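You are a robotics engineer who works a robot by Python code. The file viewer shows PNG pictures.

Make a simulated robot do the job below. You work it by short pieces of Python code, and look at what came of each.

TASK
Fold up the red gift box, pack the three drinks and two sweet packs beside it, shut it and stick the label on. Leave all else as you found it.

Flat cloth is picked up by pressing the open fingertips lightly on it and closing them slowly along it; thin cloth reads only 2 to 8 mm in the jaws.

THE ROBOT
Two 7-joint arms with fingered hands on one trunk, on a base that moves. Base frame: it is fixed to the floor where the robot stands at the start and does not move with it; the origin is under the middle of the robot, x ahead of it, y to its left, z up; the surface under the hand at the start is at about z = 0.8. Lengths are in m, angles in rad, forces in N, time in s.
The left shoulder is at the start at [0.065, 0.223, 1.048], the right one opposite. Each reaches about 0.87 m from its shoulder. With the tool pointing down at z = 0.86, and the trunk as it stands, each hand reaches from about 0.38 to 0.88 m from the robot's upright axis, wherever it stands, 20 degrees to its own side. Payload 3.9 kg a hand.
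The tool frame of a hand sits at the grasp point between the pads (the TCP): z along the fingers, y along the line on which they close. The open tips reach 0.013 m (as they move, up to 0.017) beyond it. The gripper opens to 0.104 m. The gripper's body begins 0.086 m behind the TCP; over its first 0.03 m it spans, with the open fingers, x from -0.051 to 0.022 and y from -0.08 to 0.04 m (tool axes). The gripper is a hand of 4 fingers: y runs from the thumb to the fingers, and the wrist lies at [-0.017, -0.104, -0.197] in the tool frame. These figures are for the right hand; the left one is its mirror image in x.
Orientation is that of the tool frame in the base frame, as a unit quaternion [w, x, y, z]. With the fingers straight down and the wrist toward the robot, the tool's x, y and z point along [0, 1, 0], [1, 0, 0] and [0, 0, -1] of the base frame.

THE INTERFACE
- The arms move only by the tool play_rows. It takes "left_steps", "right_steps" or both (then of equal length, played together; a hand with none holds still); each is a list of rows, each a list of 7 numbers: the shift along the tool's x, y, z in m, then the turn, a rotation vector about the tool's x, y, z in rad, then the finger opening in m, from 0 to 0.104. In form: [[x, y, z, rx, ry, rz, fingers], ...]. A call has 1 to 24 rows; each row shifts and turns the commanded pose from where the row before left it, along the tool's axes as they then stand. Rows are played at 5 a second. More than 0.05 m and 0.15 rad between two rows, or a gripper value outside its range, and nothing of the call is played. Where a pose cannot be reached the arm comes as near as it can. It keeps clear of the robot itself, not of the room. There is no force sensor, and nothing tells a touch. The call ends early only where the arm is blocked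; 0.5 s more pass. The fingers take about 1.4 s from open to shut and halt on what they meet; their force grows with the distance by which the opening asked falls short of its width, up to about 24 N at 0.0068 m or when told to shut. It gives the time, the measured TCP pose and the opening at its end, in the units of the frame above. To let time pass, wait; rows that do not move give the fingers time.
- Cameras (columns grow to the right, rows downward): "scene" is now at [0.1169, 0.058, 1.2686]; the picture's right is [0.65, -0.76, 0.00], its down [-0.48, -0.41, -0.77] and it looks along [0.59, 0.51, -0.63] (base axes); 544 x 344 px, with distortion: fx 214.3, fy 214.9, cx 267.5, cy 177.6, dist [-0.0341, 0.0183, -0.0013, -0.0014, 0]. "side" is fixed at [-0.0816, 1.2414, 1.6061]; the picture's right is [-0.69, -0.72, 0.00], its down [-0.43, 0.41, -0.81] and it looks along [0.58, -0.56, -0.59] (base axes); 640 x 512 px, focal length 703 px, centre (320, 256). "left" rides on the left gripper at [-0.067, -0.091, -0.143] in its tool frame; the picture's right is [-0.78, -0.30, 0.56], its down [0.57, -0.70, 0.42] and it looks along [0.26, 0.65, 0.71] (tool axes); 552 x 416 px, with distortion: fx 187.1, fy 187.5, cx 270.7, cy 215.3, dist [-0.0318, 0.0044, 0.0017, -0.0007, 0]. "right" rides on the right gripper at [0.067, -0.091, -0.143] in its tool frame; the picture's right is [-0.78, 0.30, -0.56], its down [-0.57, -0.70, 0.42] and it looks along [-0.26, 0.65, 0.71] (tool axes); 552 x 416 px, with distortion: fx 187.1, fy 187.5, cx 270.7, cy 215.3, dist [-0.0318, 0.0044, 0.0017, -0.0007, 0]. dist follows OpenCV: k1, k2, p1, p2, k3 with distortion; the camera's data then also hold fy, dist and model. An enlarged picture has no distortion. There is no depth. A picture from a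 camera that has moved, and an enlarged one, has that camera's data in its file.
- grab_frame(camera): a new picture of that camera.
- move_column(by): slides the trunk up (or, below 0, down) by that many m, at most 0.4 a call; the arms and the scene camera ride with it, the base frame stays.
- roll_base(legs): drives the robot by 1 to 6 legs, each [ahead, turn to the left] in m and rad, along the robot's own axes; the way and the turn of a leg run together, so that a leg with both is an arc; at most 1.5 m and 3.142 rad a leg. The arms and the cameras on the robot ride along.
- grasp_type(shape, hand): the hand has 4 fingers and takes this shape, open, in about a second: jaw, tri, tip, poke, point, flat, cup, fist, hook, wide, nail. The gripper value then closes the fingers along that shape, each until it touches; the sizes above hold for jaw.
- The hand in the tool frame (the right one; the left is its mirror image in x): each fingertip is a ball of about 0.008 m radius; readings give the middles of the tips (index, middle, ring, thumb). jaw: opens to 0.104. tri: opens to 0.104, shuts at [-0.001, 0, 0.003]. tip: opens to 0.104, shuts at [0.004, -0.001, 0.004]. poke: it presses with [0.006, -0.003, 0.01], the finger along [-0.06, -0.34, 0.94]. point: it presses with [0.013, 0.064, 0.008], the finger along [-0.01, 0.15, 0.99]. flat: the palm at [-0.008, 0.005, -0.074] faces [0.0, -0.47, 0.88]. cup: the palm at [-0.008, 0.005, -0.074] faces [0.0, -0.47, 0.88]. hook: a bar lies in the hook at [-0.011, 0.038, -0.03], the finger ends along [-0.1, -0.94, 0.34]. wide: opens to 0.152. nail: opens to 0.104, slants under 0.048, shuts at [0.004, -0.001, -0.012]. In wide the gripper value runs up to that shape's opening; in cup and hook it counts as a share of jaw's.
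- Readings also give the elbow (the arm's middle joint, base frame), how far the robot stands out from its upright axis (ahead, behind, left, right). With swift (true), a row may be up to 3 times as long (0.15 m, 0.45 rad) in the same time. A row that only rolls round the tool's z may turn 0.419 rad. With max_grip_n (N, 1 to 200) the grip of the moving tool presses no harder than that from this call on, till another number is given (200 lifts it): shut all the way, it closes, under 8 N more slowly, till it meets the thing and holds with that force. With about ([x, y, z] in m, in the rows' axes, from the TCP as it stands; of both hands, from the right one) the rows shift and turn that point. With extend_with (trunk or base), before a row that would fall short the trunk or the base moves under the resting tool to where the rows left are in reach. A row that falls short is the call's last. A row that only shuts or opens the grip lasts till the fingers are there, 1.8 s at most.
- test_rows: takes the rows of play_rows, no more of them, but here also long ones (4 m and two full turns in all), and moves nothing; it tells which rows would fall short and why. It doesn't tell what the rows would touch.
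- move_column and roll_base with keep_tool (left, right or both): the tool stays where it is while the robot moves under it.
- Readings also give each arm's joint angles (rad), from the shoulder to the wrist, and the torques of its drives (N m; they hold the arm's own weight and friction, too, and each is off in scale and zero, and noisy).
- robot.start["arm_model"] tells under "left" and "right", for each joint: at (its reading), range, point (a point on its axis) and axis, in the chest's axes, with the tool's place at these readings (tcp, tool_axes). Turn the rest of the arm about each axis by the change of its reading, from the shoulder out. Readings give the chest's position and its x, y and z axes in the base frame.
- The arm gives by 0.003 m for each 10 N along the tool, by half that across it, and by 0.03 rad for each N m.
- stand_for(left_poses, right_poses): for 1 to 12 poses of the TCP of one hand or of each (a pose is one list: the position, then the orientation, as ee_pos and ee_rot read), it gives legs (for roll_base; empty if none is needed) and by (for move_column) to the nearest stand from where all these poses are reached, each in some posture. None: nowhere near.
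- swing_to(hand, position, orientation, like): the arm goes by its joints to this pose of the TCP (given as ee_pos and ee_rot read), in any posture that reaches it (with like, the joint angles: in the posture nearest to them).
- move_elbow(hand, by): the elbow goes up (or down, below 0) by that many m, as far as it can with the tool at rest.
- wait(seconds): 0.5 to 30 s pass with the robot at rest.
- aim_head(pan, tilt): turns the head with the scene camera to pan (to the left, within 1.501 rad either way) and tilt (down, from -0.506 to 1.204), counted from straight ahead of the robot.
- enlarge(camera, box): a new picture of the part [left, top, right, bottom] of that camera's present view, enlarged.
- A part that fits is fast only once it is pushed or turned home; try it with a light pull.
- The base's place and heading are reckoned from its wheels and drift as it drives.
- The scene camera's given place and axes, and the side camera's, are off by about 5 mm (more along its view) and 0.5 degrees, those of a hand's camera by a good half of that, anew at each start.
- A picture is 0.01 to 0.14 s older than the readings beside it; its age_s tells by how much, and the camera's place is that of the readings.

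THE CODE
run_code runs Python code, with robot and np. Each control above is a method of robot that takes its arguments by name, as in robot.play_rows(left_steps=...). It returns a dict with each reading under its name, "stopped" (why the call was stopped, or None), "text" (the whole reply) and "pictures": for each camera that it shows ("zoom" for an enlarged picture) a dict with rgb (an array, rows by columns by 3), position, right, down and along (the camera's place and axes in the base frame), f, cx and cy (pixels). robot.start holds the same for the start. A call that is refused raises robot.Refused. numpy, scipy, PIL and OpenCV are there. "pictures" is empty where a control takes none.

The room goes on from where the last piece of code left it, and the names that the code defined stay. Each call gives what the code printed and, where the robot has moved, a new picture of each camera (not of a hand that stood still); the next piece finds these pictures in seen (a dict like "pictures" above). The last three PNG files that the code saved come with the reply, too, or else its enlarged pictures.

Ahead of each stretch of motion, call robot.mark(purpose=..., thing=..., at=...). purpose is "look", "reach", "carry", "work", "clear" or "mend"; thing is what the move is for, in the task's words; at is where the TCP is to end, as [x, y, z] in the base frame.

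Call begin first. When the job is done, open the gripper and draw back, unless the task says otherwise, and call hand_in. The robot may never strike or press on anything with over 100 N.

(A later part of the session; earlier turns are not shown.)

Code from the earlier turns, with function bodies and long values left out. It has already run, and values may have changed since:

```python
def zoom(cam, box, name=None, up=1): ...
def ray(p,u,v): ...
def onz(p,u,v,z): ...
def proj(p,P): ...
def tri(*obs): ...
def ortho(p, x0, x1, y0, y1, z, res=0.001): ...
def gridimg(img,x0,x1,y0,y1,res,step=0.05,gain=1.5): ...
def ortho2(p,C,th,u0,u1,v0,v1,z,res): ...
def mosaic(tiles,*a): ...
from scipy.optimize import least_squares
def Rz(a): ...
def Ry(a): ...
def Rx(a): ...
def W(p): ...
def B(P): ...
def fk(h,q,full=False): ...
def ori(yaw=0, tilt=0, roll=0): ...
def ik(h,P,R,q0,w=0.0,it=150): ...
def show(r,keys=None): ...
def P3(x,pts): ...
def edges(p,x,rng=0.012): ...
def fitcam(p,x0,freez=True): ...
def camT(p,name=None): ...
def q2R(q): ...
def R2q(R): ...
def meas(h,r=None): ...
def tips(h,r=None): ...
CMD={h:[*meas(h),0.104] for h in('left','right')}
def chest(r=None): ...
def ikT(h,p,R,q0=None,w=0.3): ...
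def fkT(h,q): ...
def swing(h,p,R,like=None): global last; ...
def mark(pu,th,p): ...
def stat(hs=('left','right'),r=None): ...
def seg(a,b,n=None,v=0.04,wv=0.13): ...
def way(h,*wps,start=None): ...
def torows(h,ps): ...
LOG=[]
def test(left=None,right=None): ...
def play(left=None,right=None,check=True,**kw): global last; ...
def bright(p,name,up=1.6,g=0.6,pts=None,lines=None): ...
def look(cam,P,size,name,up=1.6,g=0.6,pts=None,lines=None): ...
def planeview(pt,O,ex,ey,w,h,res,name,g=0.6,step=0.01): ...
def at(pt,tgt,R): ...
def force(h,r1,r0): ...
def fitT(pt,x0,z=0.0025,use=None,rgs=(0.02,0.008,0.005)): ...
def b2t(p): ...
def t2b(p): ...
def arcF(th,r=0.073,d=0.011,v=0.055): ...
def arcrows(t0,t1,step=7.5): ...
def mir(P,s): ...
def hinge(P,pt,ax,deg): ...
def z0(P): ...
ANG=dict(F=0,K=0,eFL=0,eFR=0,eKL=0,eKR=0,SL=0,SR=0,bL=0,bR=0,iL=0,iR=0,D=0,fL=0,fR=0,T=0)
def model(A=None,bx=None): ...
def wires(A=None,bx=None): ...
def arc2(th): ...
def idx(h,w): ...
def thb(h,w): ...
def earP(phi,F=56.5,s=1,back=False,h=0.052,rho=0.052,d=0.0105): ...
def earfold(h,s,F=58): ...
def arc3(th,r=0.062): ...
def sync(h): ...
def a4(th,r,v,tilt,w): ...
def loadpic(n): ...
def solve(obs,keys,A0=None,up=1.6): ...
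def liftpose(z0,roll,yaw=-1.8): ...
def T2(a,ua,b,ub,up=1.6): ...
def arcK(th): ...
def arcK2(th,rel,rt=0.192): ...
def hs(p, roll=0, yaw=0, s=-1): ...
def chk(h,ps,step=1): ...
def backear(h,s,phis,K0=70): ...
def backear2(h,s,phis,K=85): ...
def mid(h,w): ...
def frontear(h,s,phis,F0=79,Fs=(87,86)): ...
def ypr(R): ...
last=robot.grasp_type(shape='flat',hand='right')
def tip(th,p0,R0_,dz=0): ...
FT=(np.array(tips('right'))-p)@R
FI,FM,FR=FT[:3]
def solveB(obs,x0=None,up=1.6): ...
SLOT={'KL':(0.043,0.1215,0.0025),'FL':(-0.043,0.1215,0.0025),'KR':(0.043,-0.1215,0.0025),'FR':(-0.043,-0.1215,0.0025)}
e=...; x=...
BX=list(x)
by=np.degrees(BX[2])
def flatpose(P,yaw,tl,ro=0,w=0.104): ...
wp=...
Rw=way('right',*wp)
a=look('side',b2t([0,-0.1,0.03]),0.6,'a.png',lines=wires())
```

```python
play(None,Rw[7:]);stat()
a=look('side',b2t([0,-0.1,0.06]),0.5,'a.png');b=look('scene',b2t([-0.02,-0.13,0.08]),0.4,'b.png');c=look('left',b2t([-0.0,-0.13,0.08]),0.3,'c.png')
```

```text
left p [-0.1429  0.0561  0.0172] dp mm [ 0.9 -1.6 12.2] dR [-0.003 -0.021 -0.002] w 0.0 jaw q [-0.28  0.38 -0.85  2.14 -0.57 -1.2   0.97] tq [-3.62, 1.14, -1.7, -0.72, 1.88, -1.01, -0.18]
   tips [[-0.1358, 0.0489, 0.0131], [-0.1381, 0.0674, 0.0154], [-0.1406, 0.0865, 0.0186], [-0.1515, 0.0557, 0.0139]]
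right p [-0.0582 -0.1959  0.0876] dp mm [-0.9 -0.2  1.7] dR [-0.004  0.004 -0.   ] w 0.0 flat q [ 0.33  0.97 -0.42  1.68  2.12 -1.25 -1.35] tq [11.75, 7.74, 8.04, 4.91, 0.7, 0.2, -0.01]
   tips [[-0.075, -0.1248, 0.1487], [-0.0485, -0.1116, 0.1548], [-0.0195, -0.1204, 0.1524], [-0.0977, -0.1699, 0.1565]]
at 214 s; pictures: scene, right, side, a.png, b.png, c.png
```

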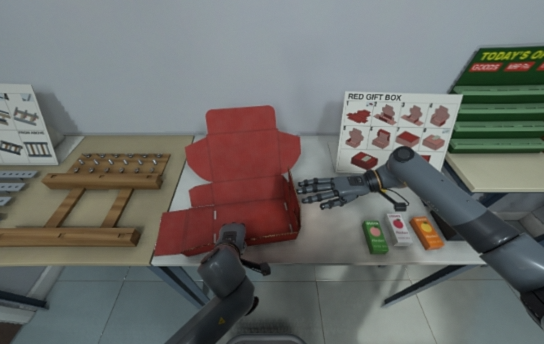

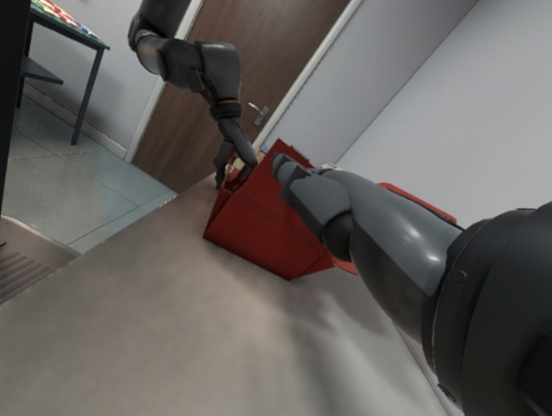

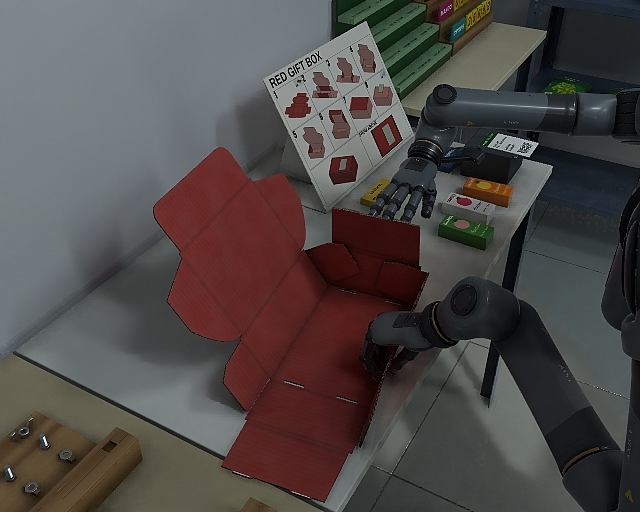

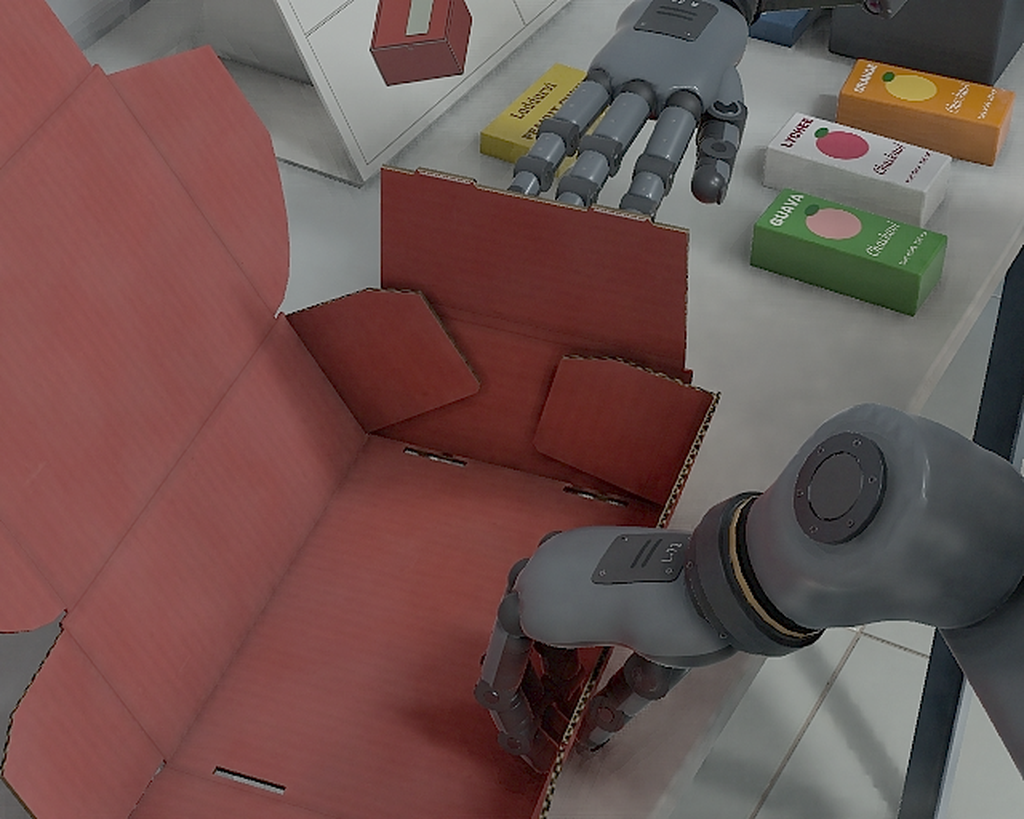

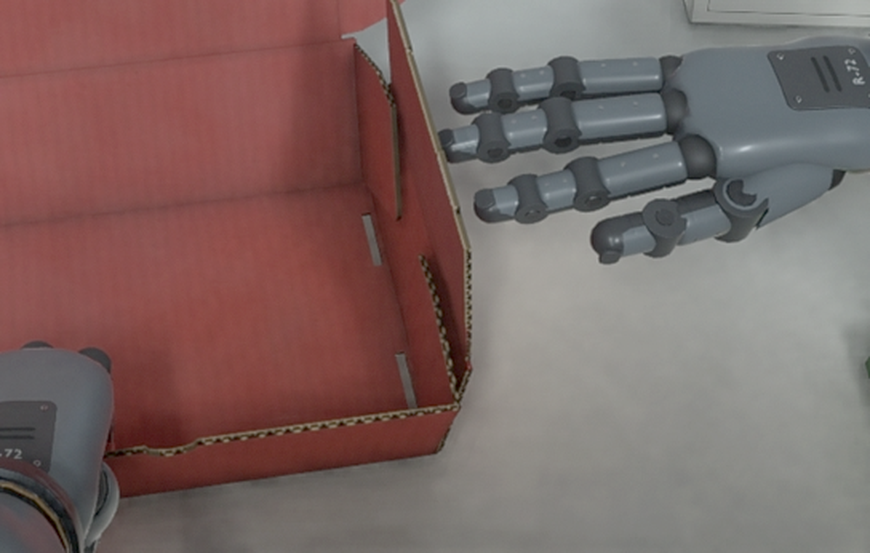

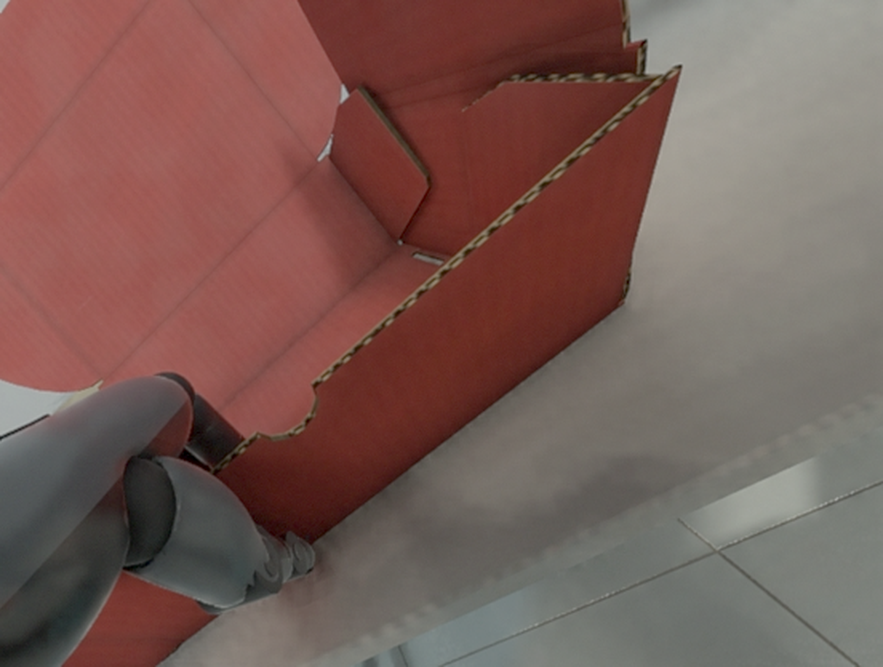

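```python
print(solve([(a,'innerR',2,(383,168)),(a,'innerR',1,(688,232)),(a,'outerR',1,(691,371))],['SR','iR'],{'SR':80,'iR':10}))
print(model({'SR':85,'iR':10})['innerR'].round(3))
Rw=way('right',flatpose((-0.006,-0.118,0.155),86,26,1),flatpose((-0.005,-0.102,0.152),88,23,0),flatpose((-0.005,-0.09,0.145),88,20,0))
play(None,Rw);stat()
a=look('side',b2t([0,-0.1,0.06]),0.5,'a.png');b=look('scene',b2t([-0.02,-0.13,0.08]),0.4,'b.png');c=look('left',b2t([-0.0,-0.13,0.08]),0.3,'c.png')
```

```text
({'SR': np.float64(88.4), 'iR': np.float64(9.6)}, array([2.9, 0.4, 5.4, 3.7, 7.8, 4.9]))
[[-0.119 -0.12   0.091]
 [-0.116 -0.112  0.171]
 [ 0.034 -0.092  0.171]
 [ 0.038 -0.099  0.091]]
left p [-0.1429  0.0561  0.0172] dp mm [ 0.9 -1.6 12.2] dR [-0.003 -0.021 -0.002] w 0.0 jaw q [-0.28  0.38 -0.85  2.14 -0.57 -1.2   0.97] tq [-4.22, 1.63, -2.35, -0.02, 1.89, -0.85, -0.17]
   tips [[-0.1358, 0.0489, 0.0131], [-0.1381, 0.0674, 0.0154], [-0.1406, 0.0865, 0.0186], [-0.1515, 0.0557, 0.0139]]
right p [-0.0532 -0.1605  0.0935] dp mm [-0.5 -1.2  2.5] dR [ 0.01   0.006 -0.002] w 0.0 flat q [ 0.42  0.96 -0.51  1.78  1.96 -1.2  -1.22] tq [12.45, 7.26, 7.61, 5.02, 0.6, 0.26, -0.1]
   tips [[-0.0769, -0.0826, 0.1448], [-0.0507, -0.0682, 0.15], [-0.0212, -0.0756, 0.1498], [-0.0969, -0.1285, 0.1572]]
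at 215 s; pictures: scene, right, side, a.png, b.png, c.png
```

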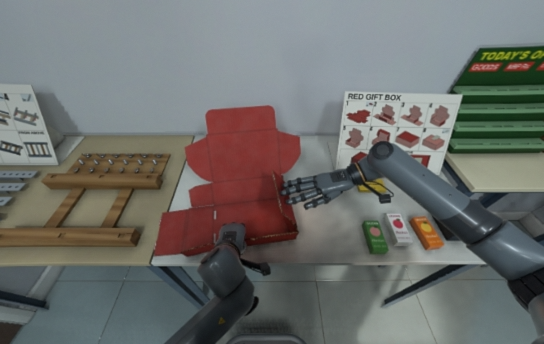

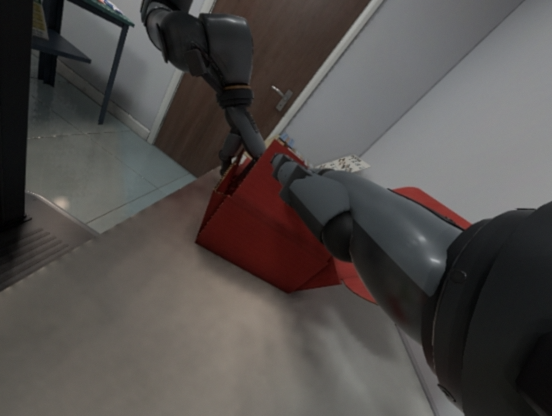

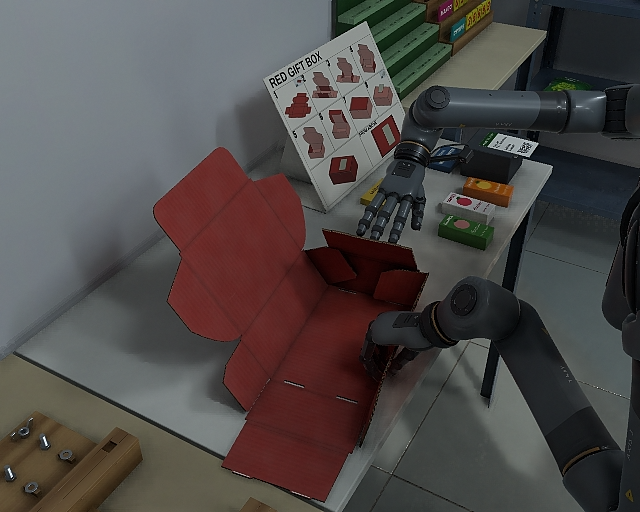

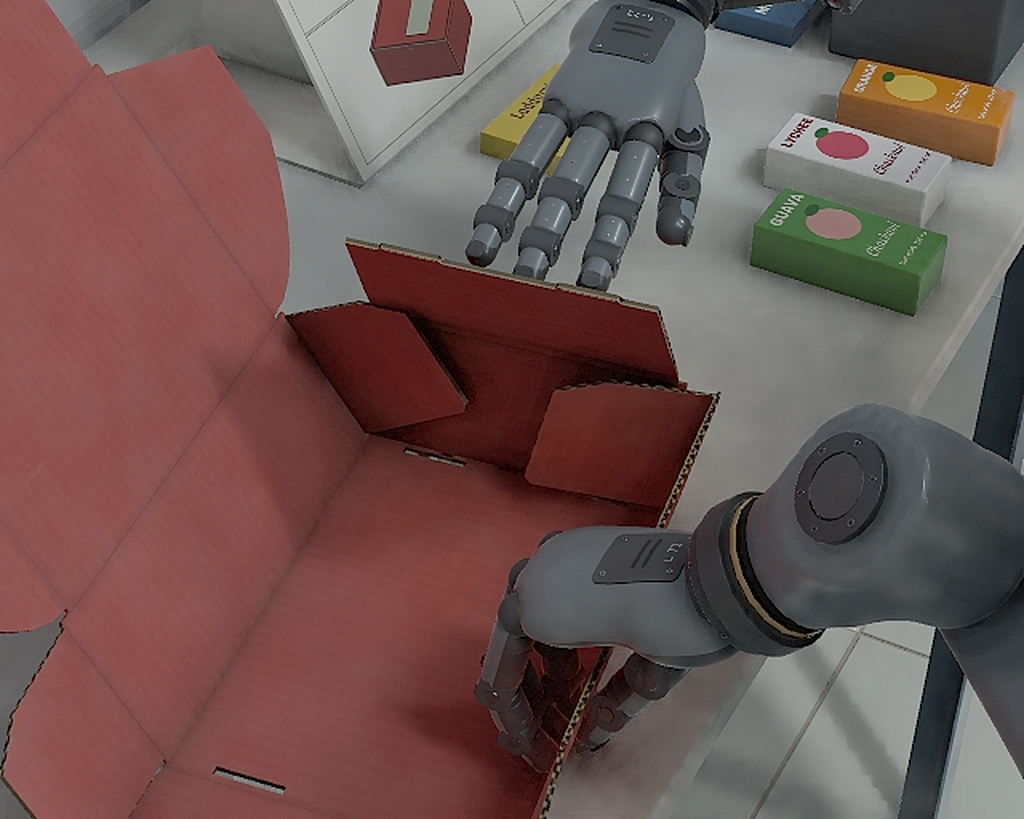

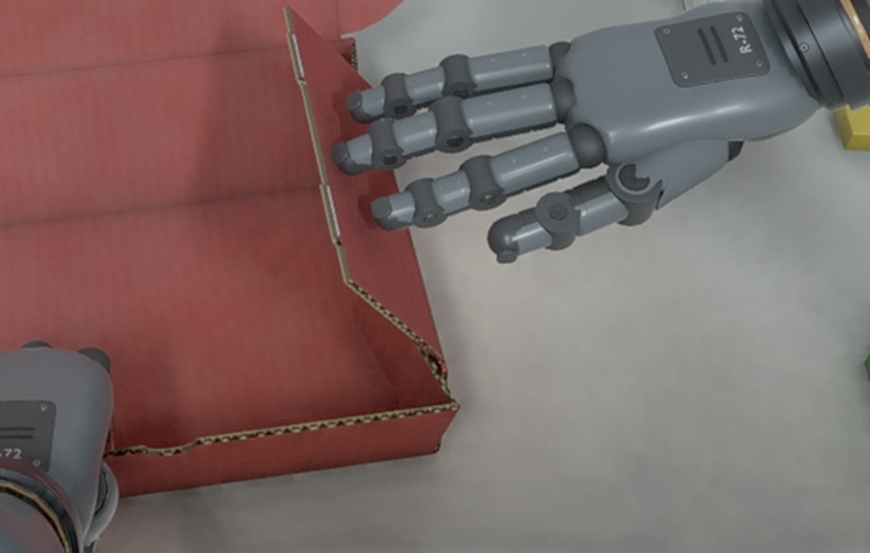

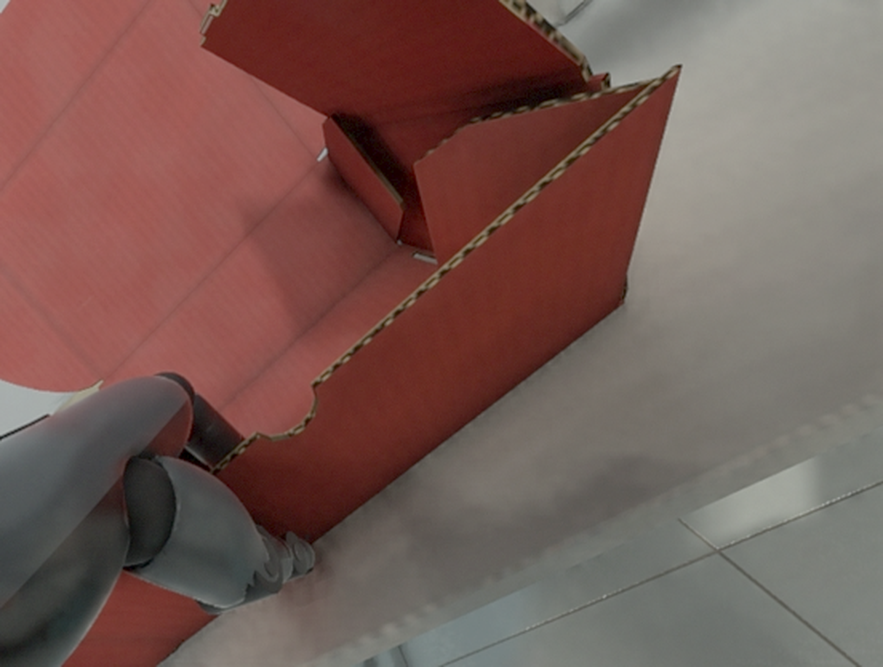

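```python
print(solve([(a,'innerR',2,(346,240)),(a,'innerR',1,(657,307)),(a,'outerR',1,(686,384))],['SR','iR'],{'SR':90,'iR':30}))
Rw=way('right',flatpose((-0.003,-0.083,0.133),89,17,0),flatpose((-0.001,-0.078,0.12),90,14,0),flatpose((0.0,-0.076,0.108),90,11,0))
play(None,Rw);stat()
a=look('side',b2t([0,-0.1,0.06]),0.5,'a.png');b=look('scene',b2t([-0.02,-0.13,0.08]),0.4,'b.png');c=look('left',b2t([-0.0,-0.13,0.08]),0.3,'c.png')
```

```text
({'SR': np.float64(95.8), 'iR': np.float64(27.4)}, array([ 4.5, -0.6,  6.6,  4.2,  6.6,  5.2]))
left p [-0.1429  0.0561  0.0172] dp mm [ 0.9 -1.6 12.2] dR [-0.003 -0.021 -0.002] w 0.0 jaw q [-0.28  0.38 -0.85  2.14 -0.57 -1.2   0.97] tq [-4.15, 1.72, -2.14, -0.05, 1.86, -1.02, -0.23]
   tips [[-0.1358, 0.0489, 0.0131], [-0.1381, 0.0674, 0.0154], [-0.1406, 0.0865, 0.0186], [-0.1515, 0.0557, 0.0139]]
right p [-0.0458 -0.1518  0.0732] dp mm [-0.4  0.2  3.9] dR [0.013 0.004 0.006] w 0.0 flat q [ 0.51  0.92 -0.63  1.78  1.81 -1.21 -1.15] tq [11.98, 6.4, 7.26, 3.4, -0.47, 0.09, 0.01]
   tips [[-0.0726, -0.0685, 0.1133], [-0.0489, -0.0505, 0.1166], [-0.0186, -0.058, 0.1164], [-0.0922, -0.1124, 0.1305]]
at 216 s; pictures: scene, right, side, a.png, b.png, c.png
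```

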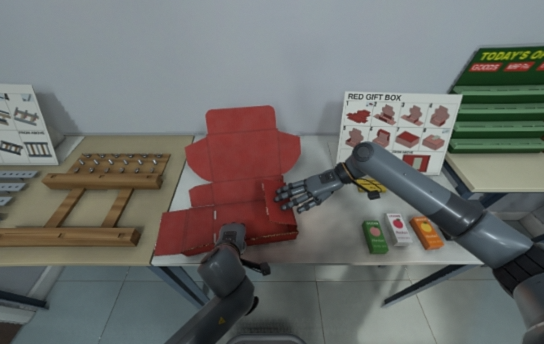

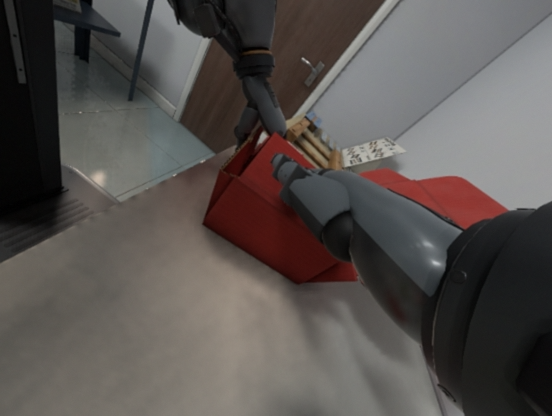

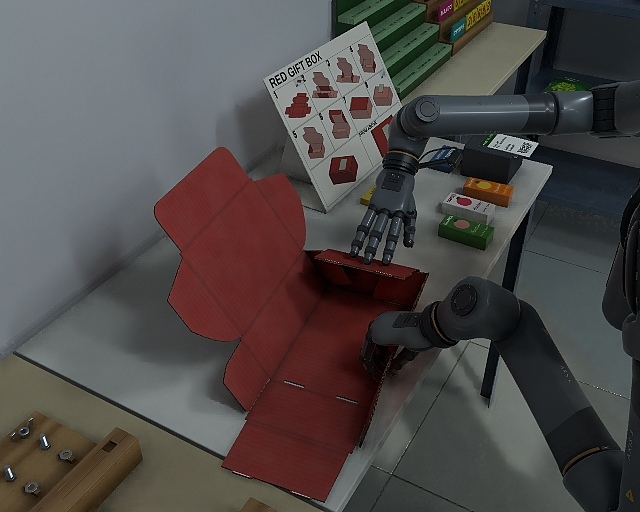

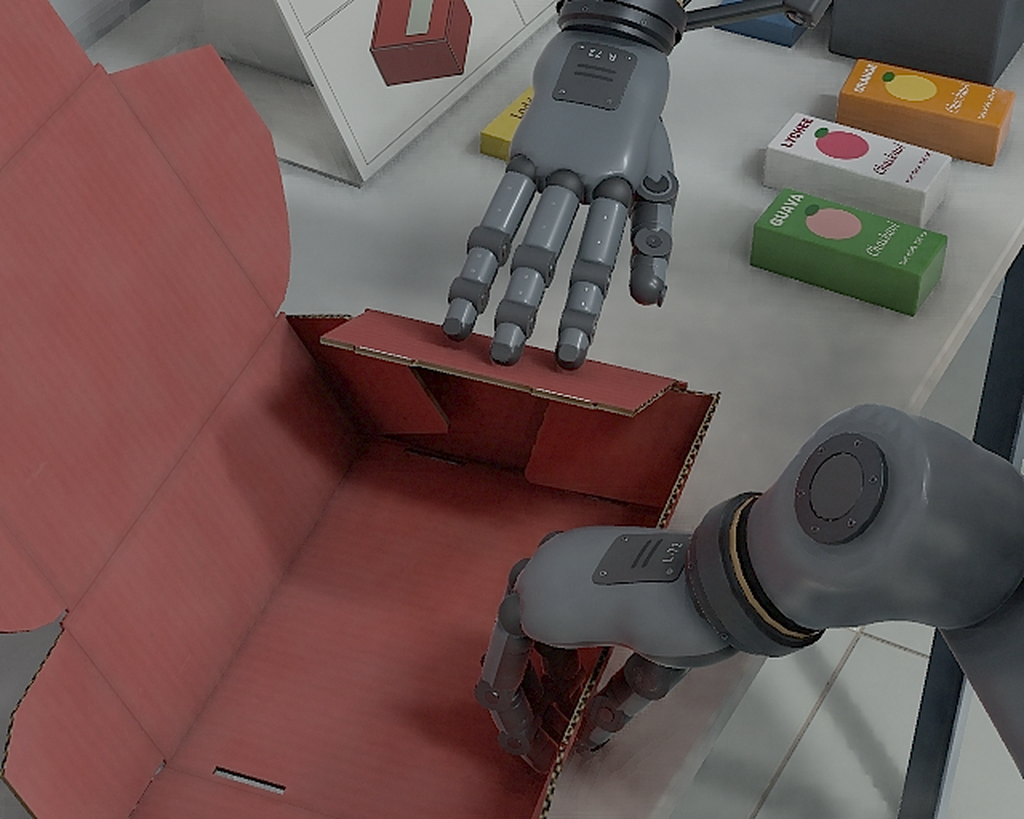

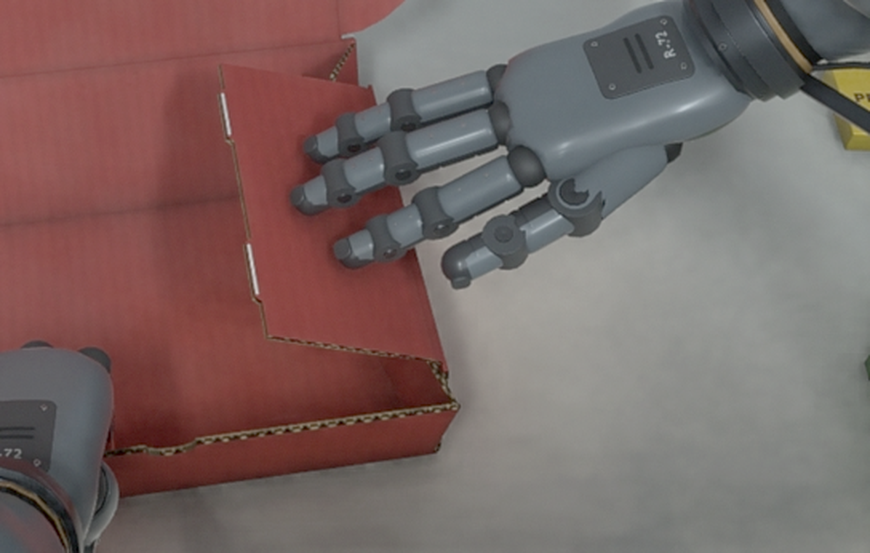

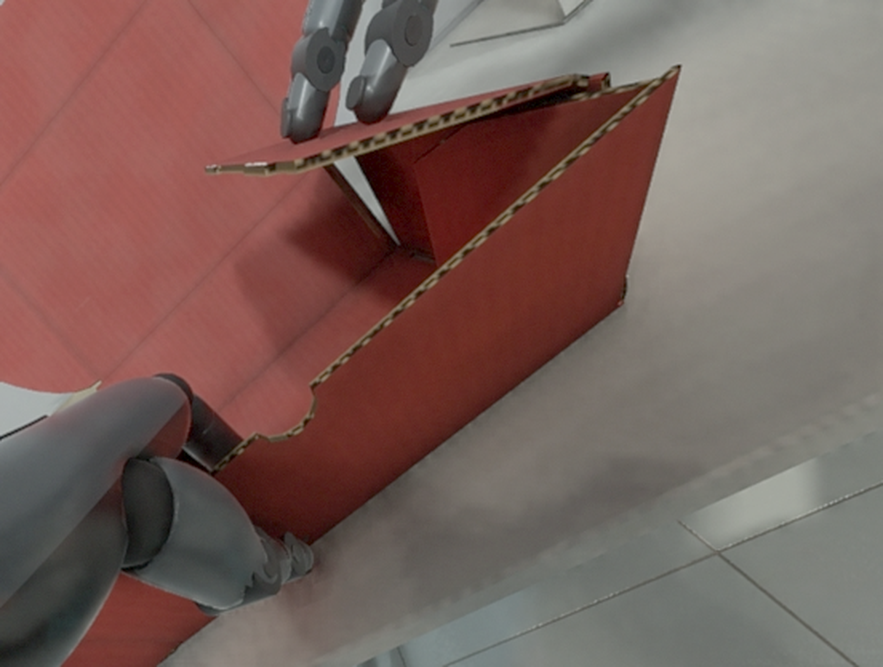

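```python
a=look('side',[0.0,0.42,0.02],0.5,'a.png');b=look('scene',[0.0,0.42,0.02],0.5,'b.png')
```

```text
at 216 s; pictures: a.png, b.png
```

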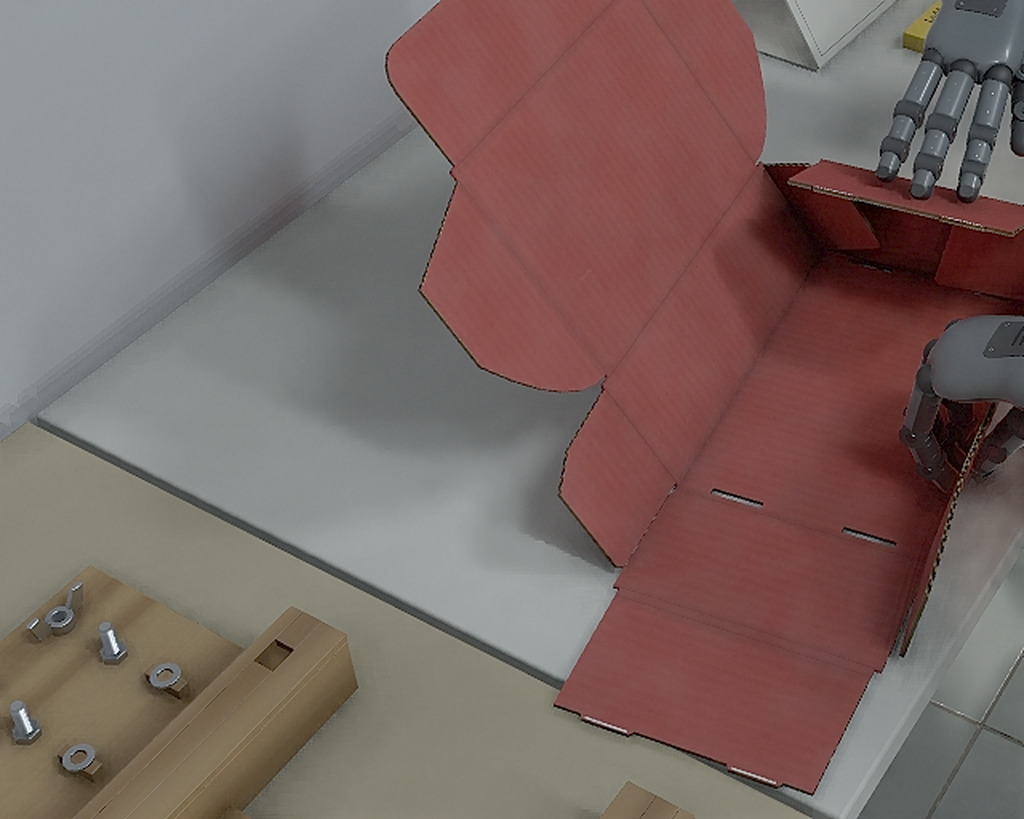

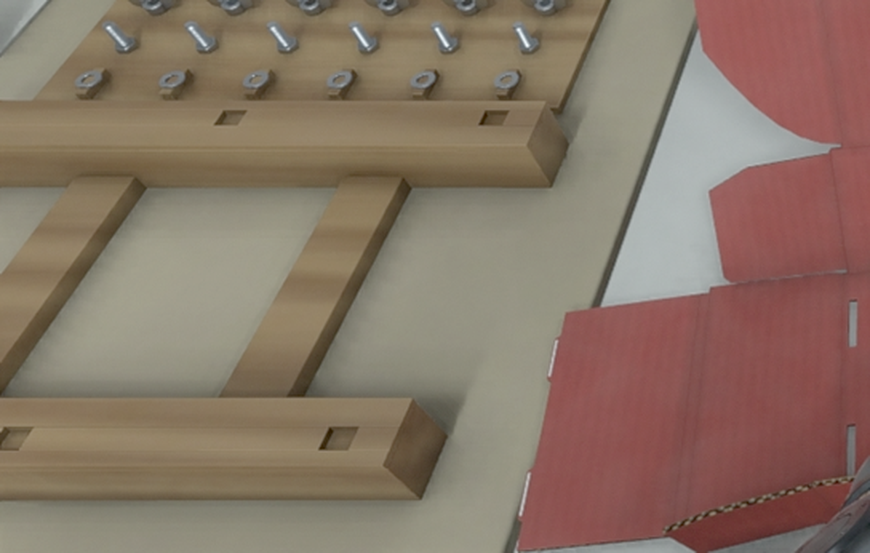

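```python
print(T2(a,(293,607),b,(546,101)),T2(a,(347,634),b,(529,149)),T2(a,(358,688),b,(552,186)),T2(a,(630,783),b,(414,398)))
x,e=solveB([(a,SLOT['KL'],(737.5,497.5)),(a,SLOT['FL'],(869,536)),(a,SLOT['KR'],(874,268))]);print(x,e)
BXold=list(BX)
BX=[-0.05,-0.035,0.0]
def backear3(h,s,phis,K0=55):
    out=[]
    for phi in phis:
        K=np.interp(phi,[-20,0,20,60,110,170],[K0,K0,K0+10,K0+15,80,84]);a=np.radians(phi)
        rho=np.interp(phi,[0,90,130,170],[0.062,0.058,0.048,0.042]);n=rho*np.sin(a)-0.0105*np.cos(a)
        w=0.062 if phi<100 else min(0.060,n+0.0105-0.0175)
        R=hs(np.interp(phi,[0,60,120],[30,24,18]),np.interp(phi,[0,90],[-8,5]),np.interp(phi,[0,60,110],[7,0,0]),s)
        out.append((at(thb(h,w),earP(phi,K,s,True,h=np.interp(phi,[0,60],[0.062,0.055]),rho=rho),R),R,w))
    return out
ps=backear3('left',1,[-15,0,20,40,60,80,100,120,140,160,170])
chk('left',ps)
print(ypr(ps[0][1]))
ps=frontear('left',1,[-25,0,30,60,90,120,150],F0=78,Fs=(86,88));chk('left',ps)
BX=BXold
```

```text
(array([0.1138, 0.3779, 0.0538]), 0.005) (array([0.0757, 0.3769, 0.0514]), 0.0032) (array([0.0763, 0.3783, 0.0092]), 0.0047) (array([-0.1054,  0.3778,  0.0516]), 0.0043)
[-0.0575  0.026   0.1358] [-0.1  0.  -0.   1.3  0.1 -1.9]
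[0.128 0.145 0.044] 0.062 [ 0.51  0.53 -0.26  1.05  1.85 -0.86 -0.29] 0.0 elb [-0.3   0.33  0.22] wr [0.036 0.336 0.112] ring [0.172 0.156 0.021] th [0.089 0.147 0.037]
[0.115 0.149 0.053] 0.062 [ 0.43  0.53 -0.2   1.17  1.77 -0.88 -0.21] 0.0 elb [-0.32  0.33  0.21] wr [0.023 0.341 0.121] ring [0.159 0.161 0.03 ] th [0.076 0.152 0.046]
[0.086 0.15  0.064] 0.062 [ 0.29  0.56 -0.18  1.39  1.69 -0.85 -0.03] 0.0 elb [-0.36  0.34  0.2 ] wr [-0.009  0.34   0.132] ring [0.129 0.162 0.039] th [0.047 0.151 0.06 ]
[0.065 0.144 0.068] 0.062 [ 0.2   0.56 -0.17  1.53  1.62 -0.81  0.12] 0.0 elb [-0.38  0.35  0.19] wr [-0.034  0.332  0.135] ring [0.106 0.156 0.04 ] th [0.025 0.143 0.066]
[0.047 0.131 0.069] 0.062 [ 0.12  0.55 -0.18  1.64  1.54 -0.77  0.25] 0.0 elb [-0.4   0.35  0.18] wr [-0.057  0.317  0.135] ring [0.086 0.144 0.038] th [0.007 0.129 0.068]
[0.033 0.113 0.068] 0.062 [ 0.09  0.54 -0.2   1.69  1.5  -0.76  0.34] 0.0 elb [-0.41  0.34  0.18] wr [-0.068  0.301  0.132] ring [0.07  0.125 0.035] th [-0.007  0.11   0.069]
[0.021 0.093 0.064] 0.049 [ 0.06  0.51 -0.23  1.72  1.47 -0.74  0.38] 0.0 elb [-0.42  0.33  0.17] wr [-0.078  0.284  0.125] ring [0.051 0.104 0.031] th [-0.012  0.091  0.067]
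[0.022 0.076 0.061] 0.042 [ 0.06  0.46 -0.24  1.71  1.47 -0.73  0.37] 0.0 elb [-0.42  0.32  0.17] wr [-0.078  0.268  0.115] ring [0.048 0.086 0.028] th [-0.008  0.074  0.063]
[0.026 0.064 0.059] 0.031 [ 0.08  0.44 -0.26  1.69  1.44 -0.71  0.38] 0.0 elb [-0.42  0.32  0.17] wr [-0.074  0.256  0.113] ring [0.047 0.074 0.026] th [0.002 0.061 0.061]
[0.031 0.055 0.058] 0.018 [ 0.1   0.43 -0.27  1.67  1.43 -0.7   0.39] 0.0 elb [-0.41  0.31  0.16] wr [-0.069  0.247  0.111] ring [0.045 0.065 0.025] th [0.013 0.053 0.059]
[0.034 0.053 0.057] 0.011 [ 0.11  0.42 -0.28  1.66  1.43 -0.7   0.39] 0.0 elb [-0.41  0.31  0.16] wr [-0.066  0.245  0.111] ring [0.045 0.063 0.025] th [0.02  0.05  0.058]
[ -7.   8. -60.]
[-0.228  0.138  0.035] 0.09 [-0.74  0.96 -0.5   2.14  0.2   0.3   1.27] 0.0 elb [-0.63  0.41  0.3 ] wr [-0.366  0.303  0.094] ring [-0.174  0.16   0.013] th [-0.28   0.128  0.026]
[-0.205  0.148  0.04 ] 0.09 [-0.68  0.99 -0.49  2.12  0.24  0.28  1.31] 0.0 elb [-0.61  0.42  0.29] wr [-0.343  0.313  0.099] ring [-0.151  0.17   0.018] th [-0.258  0.138  0.031]
[-0.166  0.152  0.047] 0.086 [-0.42  1.17 -0.63  2.05  0.32  0.33  1.45] 0.0 elb [-0.54  0.46  0.31] wr [-0.283  0.332  0.106] ring [-0.112  0.168  0.022] th [-0.217  0.148  0.041]
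[-0.136  0.135  0.051] 0.075 [-0.23  1.2  -0.75  2.01  0.37  0.3   1.53] 0.0 elb [-0.5   0.46  0.3 ] wr [-0.244  0.322  0.11 ] ring [-0.089  0.149  0.024] th [-0.182  0.133  0.048]
[-0.116  0.108  0.052] 0.06 [-0.13  1.12 -0.81  1.98  0.4   0.26  1.53] 0.0 elb [-0.48  0.45  0.28] wr [-0.223  0.296  0.104] ring [-0.076  0.12   0.023] th [-0.155  0.105  0.049]
[-0.113  0.081  0.052] 0.042 [-0.1   1.05 -0.83  1.98  0.41  0.23  1.49] 0.0 elb [-0.48  0.44  0.26] wr [-0.22   0.271  0.098] ring [-0.083  0.092  0.022] th [-0.143  0.078  0.05 ]
[-0.121  0.063  0.053] 0.025 [-0.14  1.   -0.82  2.01  0.41  0.18  1.45] 0.0 elb [-0.49  0.43  0.25] wr [-0.228  0.253  0.098] ring [-0.099  0.074  0.023] th [-0.143  0.06   0.051]
at 216 s; pictures: none, as the robot has not moved
```

```python
BX=[-0.0575,0.026,0.1358];by=np.degrees(BX[2])
Rw=way('right',flatpose((-0.003,-0.085,0.135),89,16,0)+(1,),flatpose((-0.005,-0.115,0.152),86,20,0)+(1,),flatpose((-0.01,-0.15,0.155),82,20,0)+(1,),flatpose((-0.015,-0.19,0.15),76,18,0)+(1,),flatpose((-0.02,-0.225,0.155),69,15,0)+(1,))
Rw+=way('right',([-0.14,-0.29,0.2],ori(42,0,0),None,6),start=Rw[-1])
pl,Rl,_=CMD['left'];pL1=np.array([-0.131,0.008,0.0195]);RL1=ori(-3,6,0)
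L=[(pl,Rl,0.0)]*5+way('left',(pl+[0,0,0.014],None,0.0,1),(pL1,RL1,0.0,4),(pL1-[0,0,0.001],RL1,0.0,1))
chk('right',Rw,3);chk('left',L[-1:]);print(len(L),len(Rw))
mark('carry','red gift box: let the right panel back and slide the box clear of the table edge',pL1)
play(L,Rw);stat()
a=look('side',[-0.05,-0.03,0.05],0.62,'a.png');b=look('scene',[-0.05,-0.03,0.05],0.6,'b.png')
```

```text
[-0.048 -0.156  0.088] 0.104 [ 0.46  0.93 -0.54  1.78  1.87 -1.23 -1.18] 0.0 elb [-0.33 -0.46  0.28] wr [-0.013 -0.308  0.248] ring [-0.022 -0.095  0.104] th [-0.041 -0.214  0.068]
[-0.068 -0.258  0.099] 0.104 [ 0.13  1.04 -0.19  1.86  1.92 -1.23 -1.18] 0.0 elb [-0.41 -0.49  0.28] wr [-0.068 -0.419  0.254] ring [-0.029 -0.205  0.118] th [-0.074 -0.315  0.078]
[-0.1   -0.292  0.14 ] 0.104 [-0.19  1.18  0.07  2.18  1.74 -1.06 -0.76] 0.0 elb [-0.48 -0.51  0.32] wr [-0.139 -0.425  0.315] ring [-0.045 -0.252  0.149] th [-0.125 -0.346  0.127]
[-0.13  -0.29   0.185] 0.104 [-0.41  1.27  0.28  2.46  1.46 -1.02 -0.21] 0.0 elb [-0.52 -0.52  0.35] wr [-0.192 -0.387  0.377] ring [-0.065 -0.268  0.187] th [-0.171 -0.335  0.18 ]
[-0.14 -0.29  0.2 ] 0.104 [-0.46  1.29  0.34  2.51  1.37 -1.06 -0.03] 0.0109 elb [-0.52 -0.52  0.36] wr [-0.203 -0.379  0.395] ring [-0.073 -0.274  0.2  ] th [-0.185 -0.331  0.198]
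[-0.131  0.008  0.018] 0.0 [-0.16  0.3  -0.92  2.07 -0.51 -1.24  0.91] 0.0 elb [-0.5   0.26  0.14] wr [-0.254  0.031  0.203] ring [-0.121  0.041  0.019] th [-0.14   0.008  0.015]
11 11
left p [-0.1304  0.0075  0.0184] dp mm [ 0.6 -0.5 -0.1] dR [ 0.001 -0.004  0.003] w 0.0 jaw q [-0.17  0.3  -0.92  2.07 -0.53 -1.24  0.92] tq [4.19, -2.03, 0.76, 7.89, -1.11, 0.72, 0.04]
   tips [[-0.1241, -0.0004, 0.0142], [-0.1247, 0.0182, 0.0166], [-0.1253, 0.0374, 0.0199], [-0.1391, 0.0079, 0.0152]]
right p [-0.1379 -0.2903  0.2022] dp mm [ 2.1 -0.3  2.2] dR [ 0.     0.004 -0.002] w 0.0 flat q [-0.86  1.61  0.66  2.51  1.52 -0.74  0.01] tq [5.85, 5.58, 7.01, 0.14, -0.57, 0.85, 0.03]
   tips [[-0.0805, -0.2173, 0.2214], [-0.0533, -0.2285, 0.2206], [-0.0398, -0.2556, 0.226], [-0.1232, -0.2226, 0.249]]
at 219 s; pictures: scene, right, left, side, a.png, b.png
```

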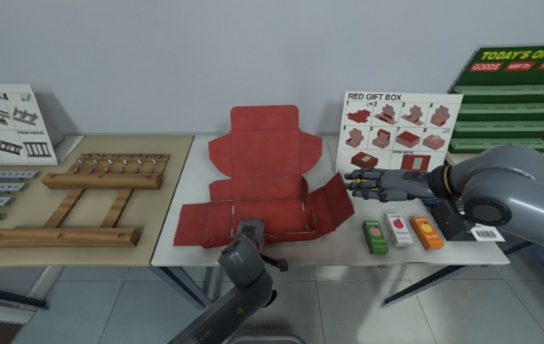

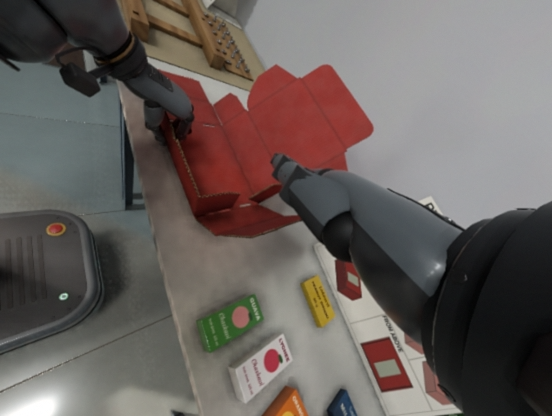

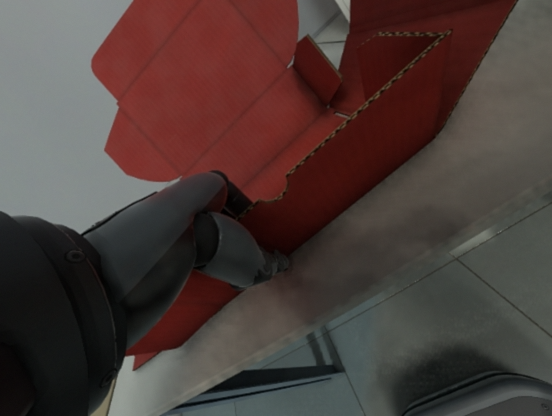

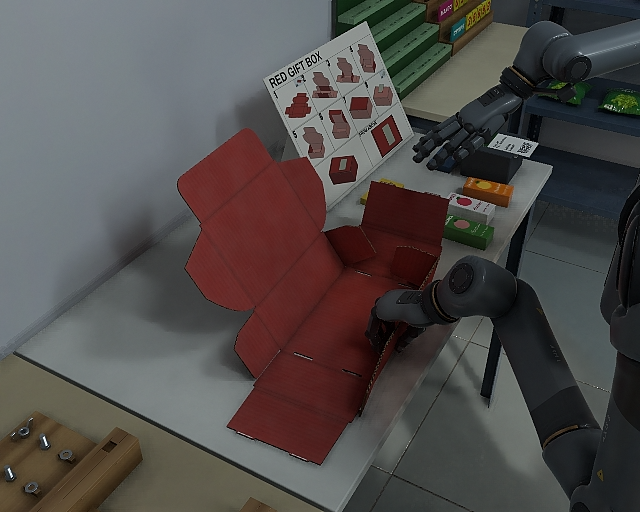

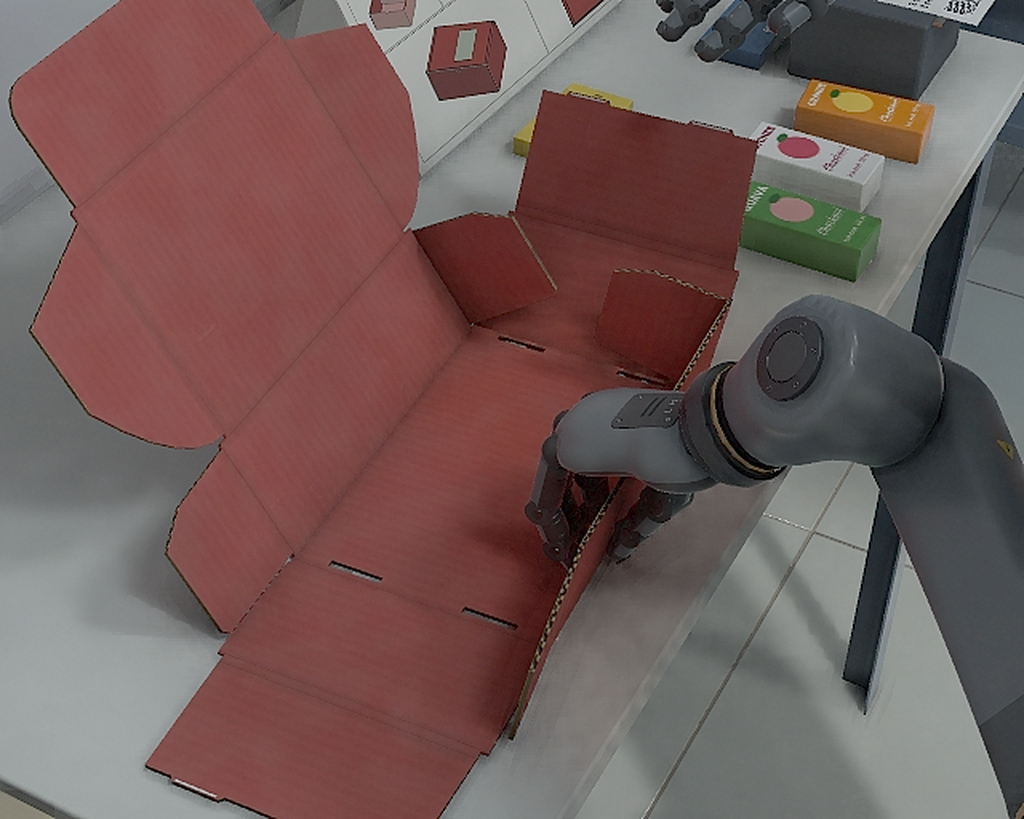

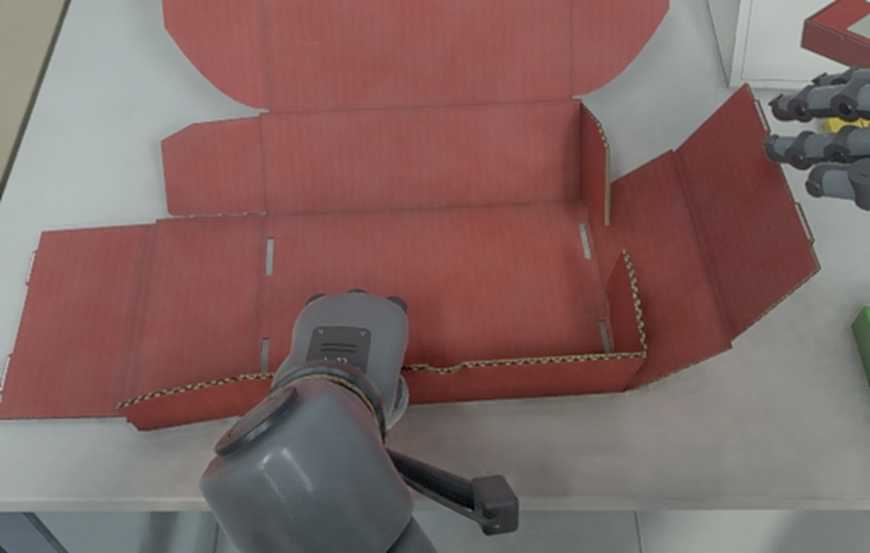

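```python
x,e=solveB([(a,SLOT['KL'],(355.5,571)),(a,SLOT['FL'],(489.5,618.5)),(a,SLOT['KR'],(522,344)),(a,SLOT['FR'],(642,377))]);print(x,e,np.degrees(x[2]))
BX=list(x);by=np.degrees(BX[2])
print(solve([(a,'innerR',2,(543,91)),(a,'innerR',1,(757,141)),(a,'outerR',1,(738,271))],['SR','iR'],{'SR':40,'iR':20}))
print(solve([(a,'back',2,(413,231)),(a,'back',1,(221,446)),(a,'lid',1,(74,213)),(a,'earKL',3,(166,551)),(a,'earKR',4,(557,289))],['K','D','eKL','eKR'],{'K':55,'D':0,'eKL':0,'eKR':90}))
print(solve([(a,'front',2,(729,300)),(a,'earFR',3,(614,270)),(a,'earFL',4,(513,738))],['F','eFR','eFL'],{'F':78,'eFR':90,'eFL':0}))
pH=b2t([-0.069,-0.06,0.024]);RH=ori(by+14,-3,0)
Rw=way('right',(pH+[0.005,-0.03,0.135],ori(by+22,-3,0),0.07),(pH+[0.002,0,0.09],RH,0.062),(pH,RH,0.058))
chk('right',Rw)
```

```text
[-0.0471 -0.0309  0.0604] [ 0.2 -0.5  0.4 -0.6 -0.2 -0.4 -0.5  1.9] 3.4606650825901726
({'SR': np.float64(45.2), 'iR': np.float64(25.0)}, array([-1. , -1.7,  0.9,  0.7,  2.1,  0.5]))
({'K': np.float64(55.4), 'D': np.float64(-0.6), 'eKL': np.float64(-0.2), 'eKR': np.float64(87.7)}, array([-2. , -3.3, -0.4, -1.2, -1.2, -2.6,  0. ,  0.1,  0.7,  0.5]))
({'F': np.float64(81.2), 'eFR': np.float64(87.1), 'eFL': np.float64(-7.0)}, array([ 0.8, -2.7,  0.1,  0.1, -0.9,  2.3]))
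[-0.133 -0.257  0.192] 0.097 [-0.69  1.71  0.43  2.51  1.28 -0.68  0.31] 0.0268 elb [-0.48 -0.53  0.47] wr [-0.194 -0.348  0.389] ring [-0.069 -0.247  0.191] th [-0.178 -0.293  0.19 ]
[-0.127 -0.224  0.184] 0.09 [-0.62  1.98  0.28  2.51  1.02 -0.51  0.74] 0.0305 elb [-0.44 -0.51  0.53] wr [-0.187 -0.309  0.384] ring [-0.064 -0.22   0.182] th [-0.171 -0.255  0.182]
[-0.12  -0.191  0.175] 0.084 [-0.71  2.27  0.31  2.51  0.67 -0.39  1.3 ] 0.0 elb [-0.38 -0.47  0.58] wr [-0.195 -0.258  0.375] ring [-0.061 -0.193  0.174] th [-0.164 -0.218  0.174]
[-0.114 -0.158  0.167] 0.077 [-0.85  2.43  0.47  2.46  0.55 -0.44  1.59] 0.0 elb [-0.34 -0.44  0.59] wr [-0.19  -0.219  0.368] ring [-0.057 -0.165  0.165] th [-0.155 -0.181  0.167]
[-0.107 -0.125  0.159] 0.07 [-0.96  2.56  0.62  2.42  0.56 -0.52  1.73] 0.0 elb [-0.31 -0.42  0.59] wr [-0.185 -0.181  0.361] ring [-0.054 -0.136  0.157] th [-0.147 -0.144  0.159]
[-0.109 -0.11   0.136] 0.066 [-1.15  2.57  0.78  2.38  0.52 -0.66  1.8 ] 0.0194 elb [-0.3  -0.42  0.56] wr [-0.186 -0.167  0.346] ring [-0.059 -0.126  0.134] th [-0.148 -0.125  0.136]
[-0.11  -0.095  0.114] 0.062 [-1.15  2.57  0.78  2.35  0.45 -0.72  1.98] 0.079 elb [-0.3  -0.42  0.56] wr [-0.179 -0.168  0.349] ring [-0.063 -0.115  0.112] th [-0.149 -0.107  0.114]
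[-0.111 -0.095  0.084] 0.061 [-1.15  2.57  0.72  2.3   0.32 -0.71  2.11] 0.1209 elb [-0.3  -0.42  0.56] wr [-0.173 -0.182  0.337] ring [-0.065 -0.115  0.082] th [-0.149 -0.107  0.084]
[-0.112 -0.095  0.054] 0.059 [-1.15  2.57  0.67  2.26  0.19 -0.7   2.24] 0.1637 elb [-0.3  -0.42  0.56] wr [-0.167 -0.196  0.328] ring [-0.066 -0.115  0.052] th [-0.149 -0.107  0.054]
[-0.112 -0.095  0.024] 0.058 [-1.15  2.57  0.62  2.21  0.07 -0.71  2.36] 0.2074 elb [-0.3  -0.43  0.56] wr [-0.163 -0.209  0.319] ring [-0.067 -0.115  0.022] th [-0.149 -0.106  0.023]
at 219 s; pictures: none, as the robot has not moved
```

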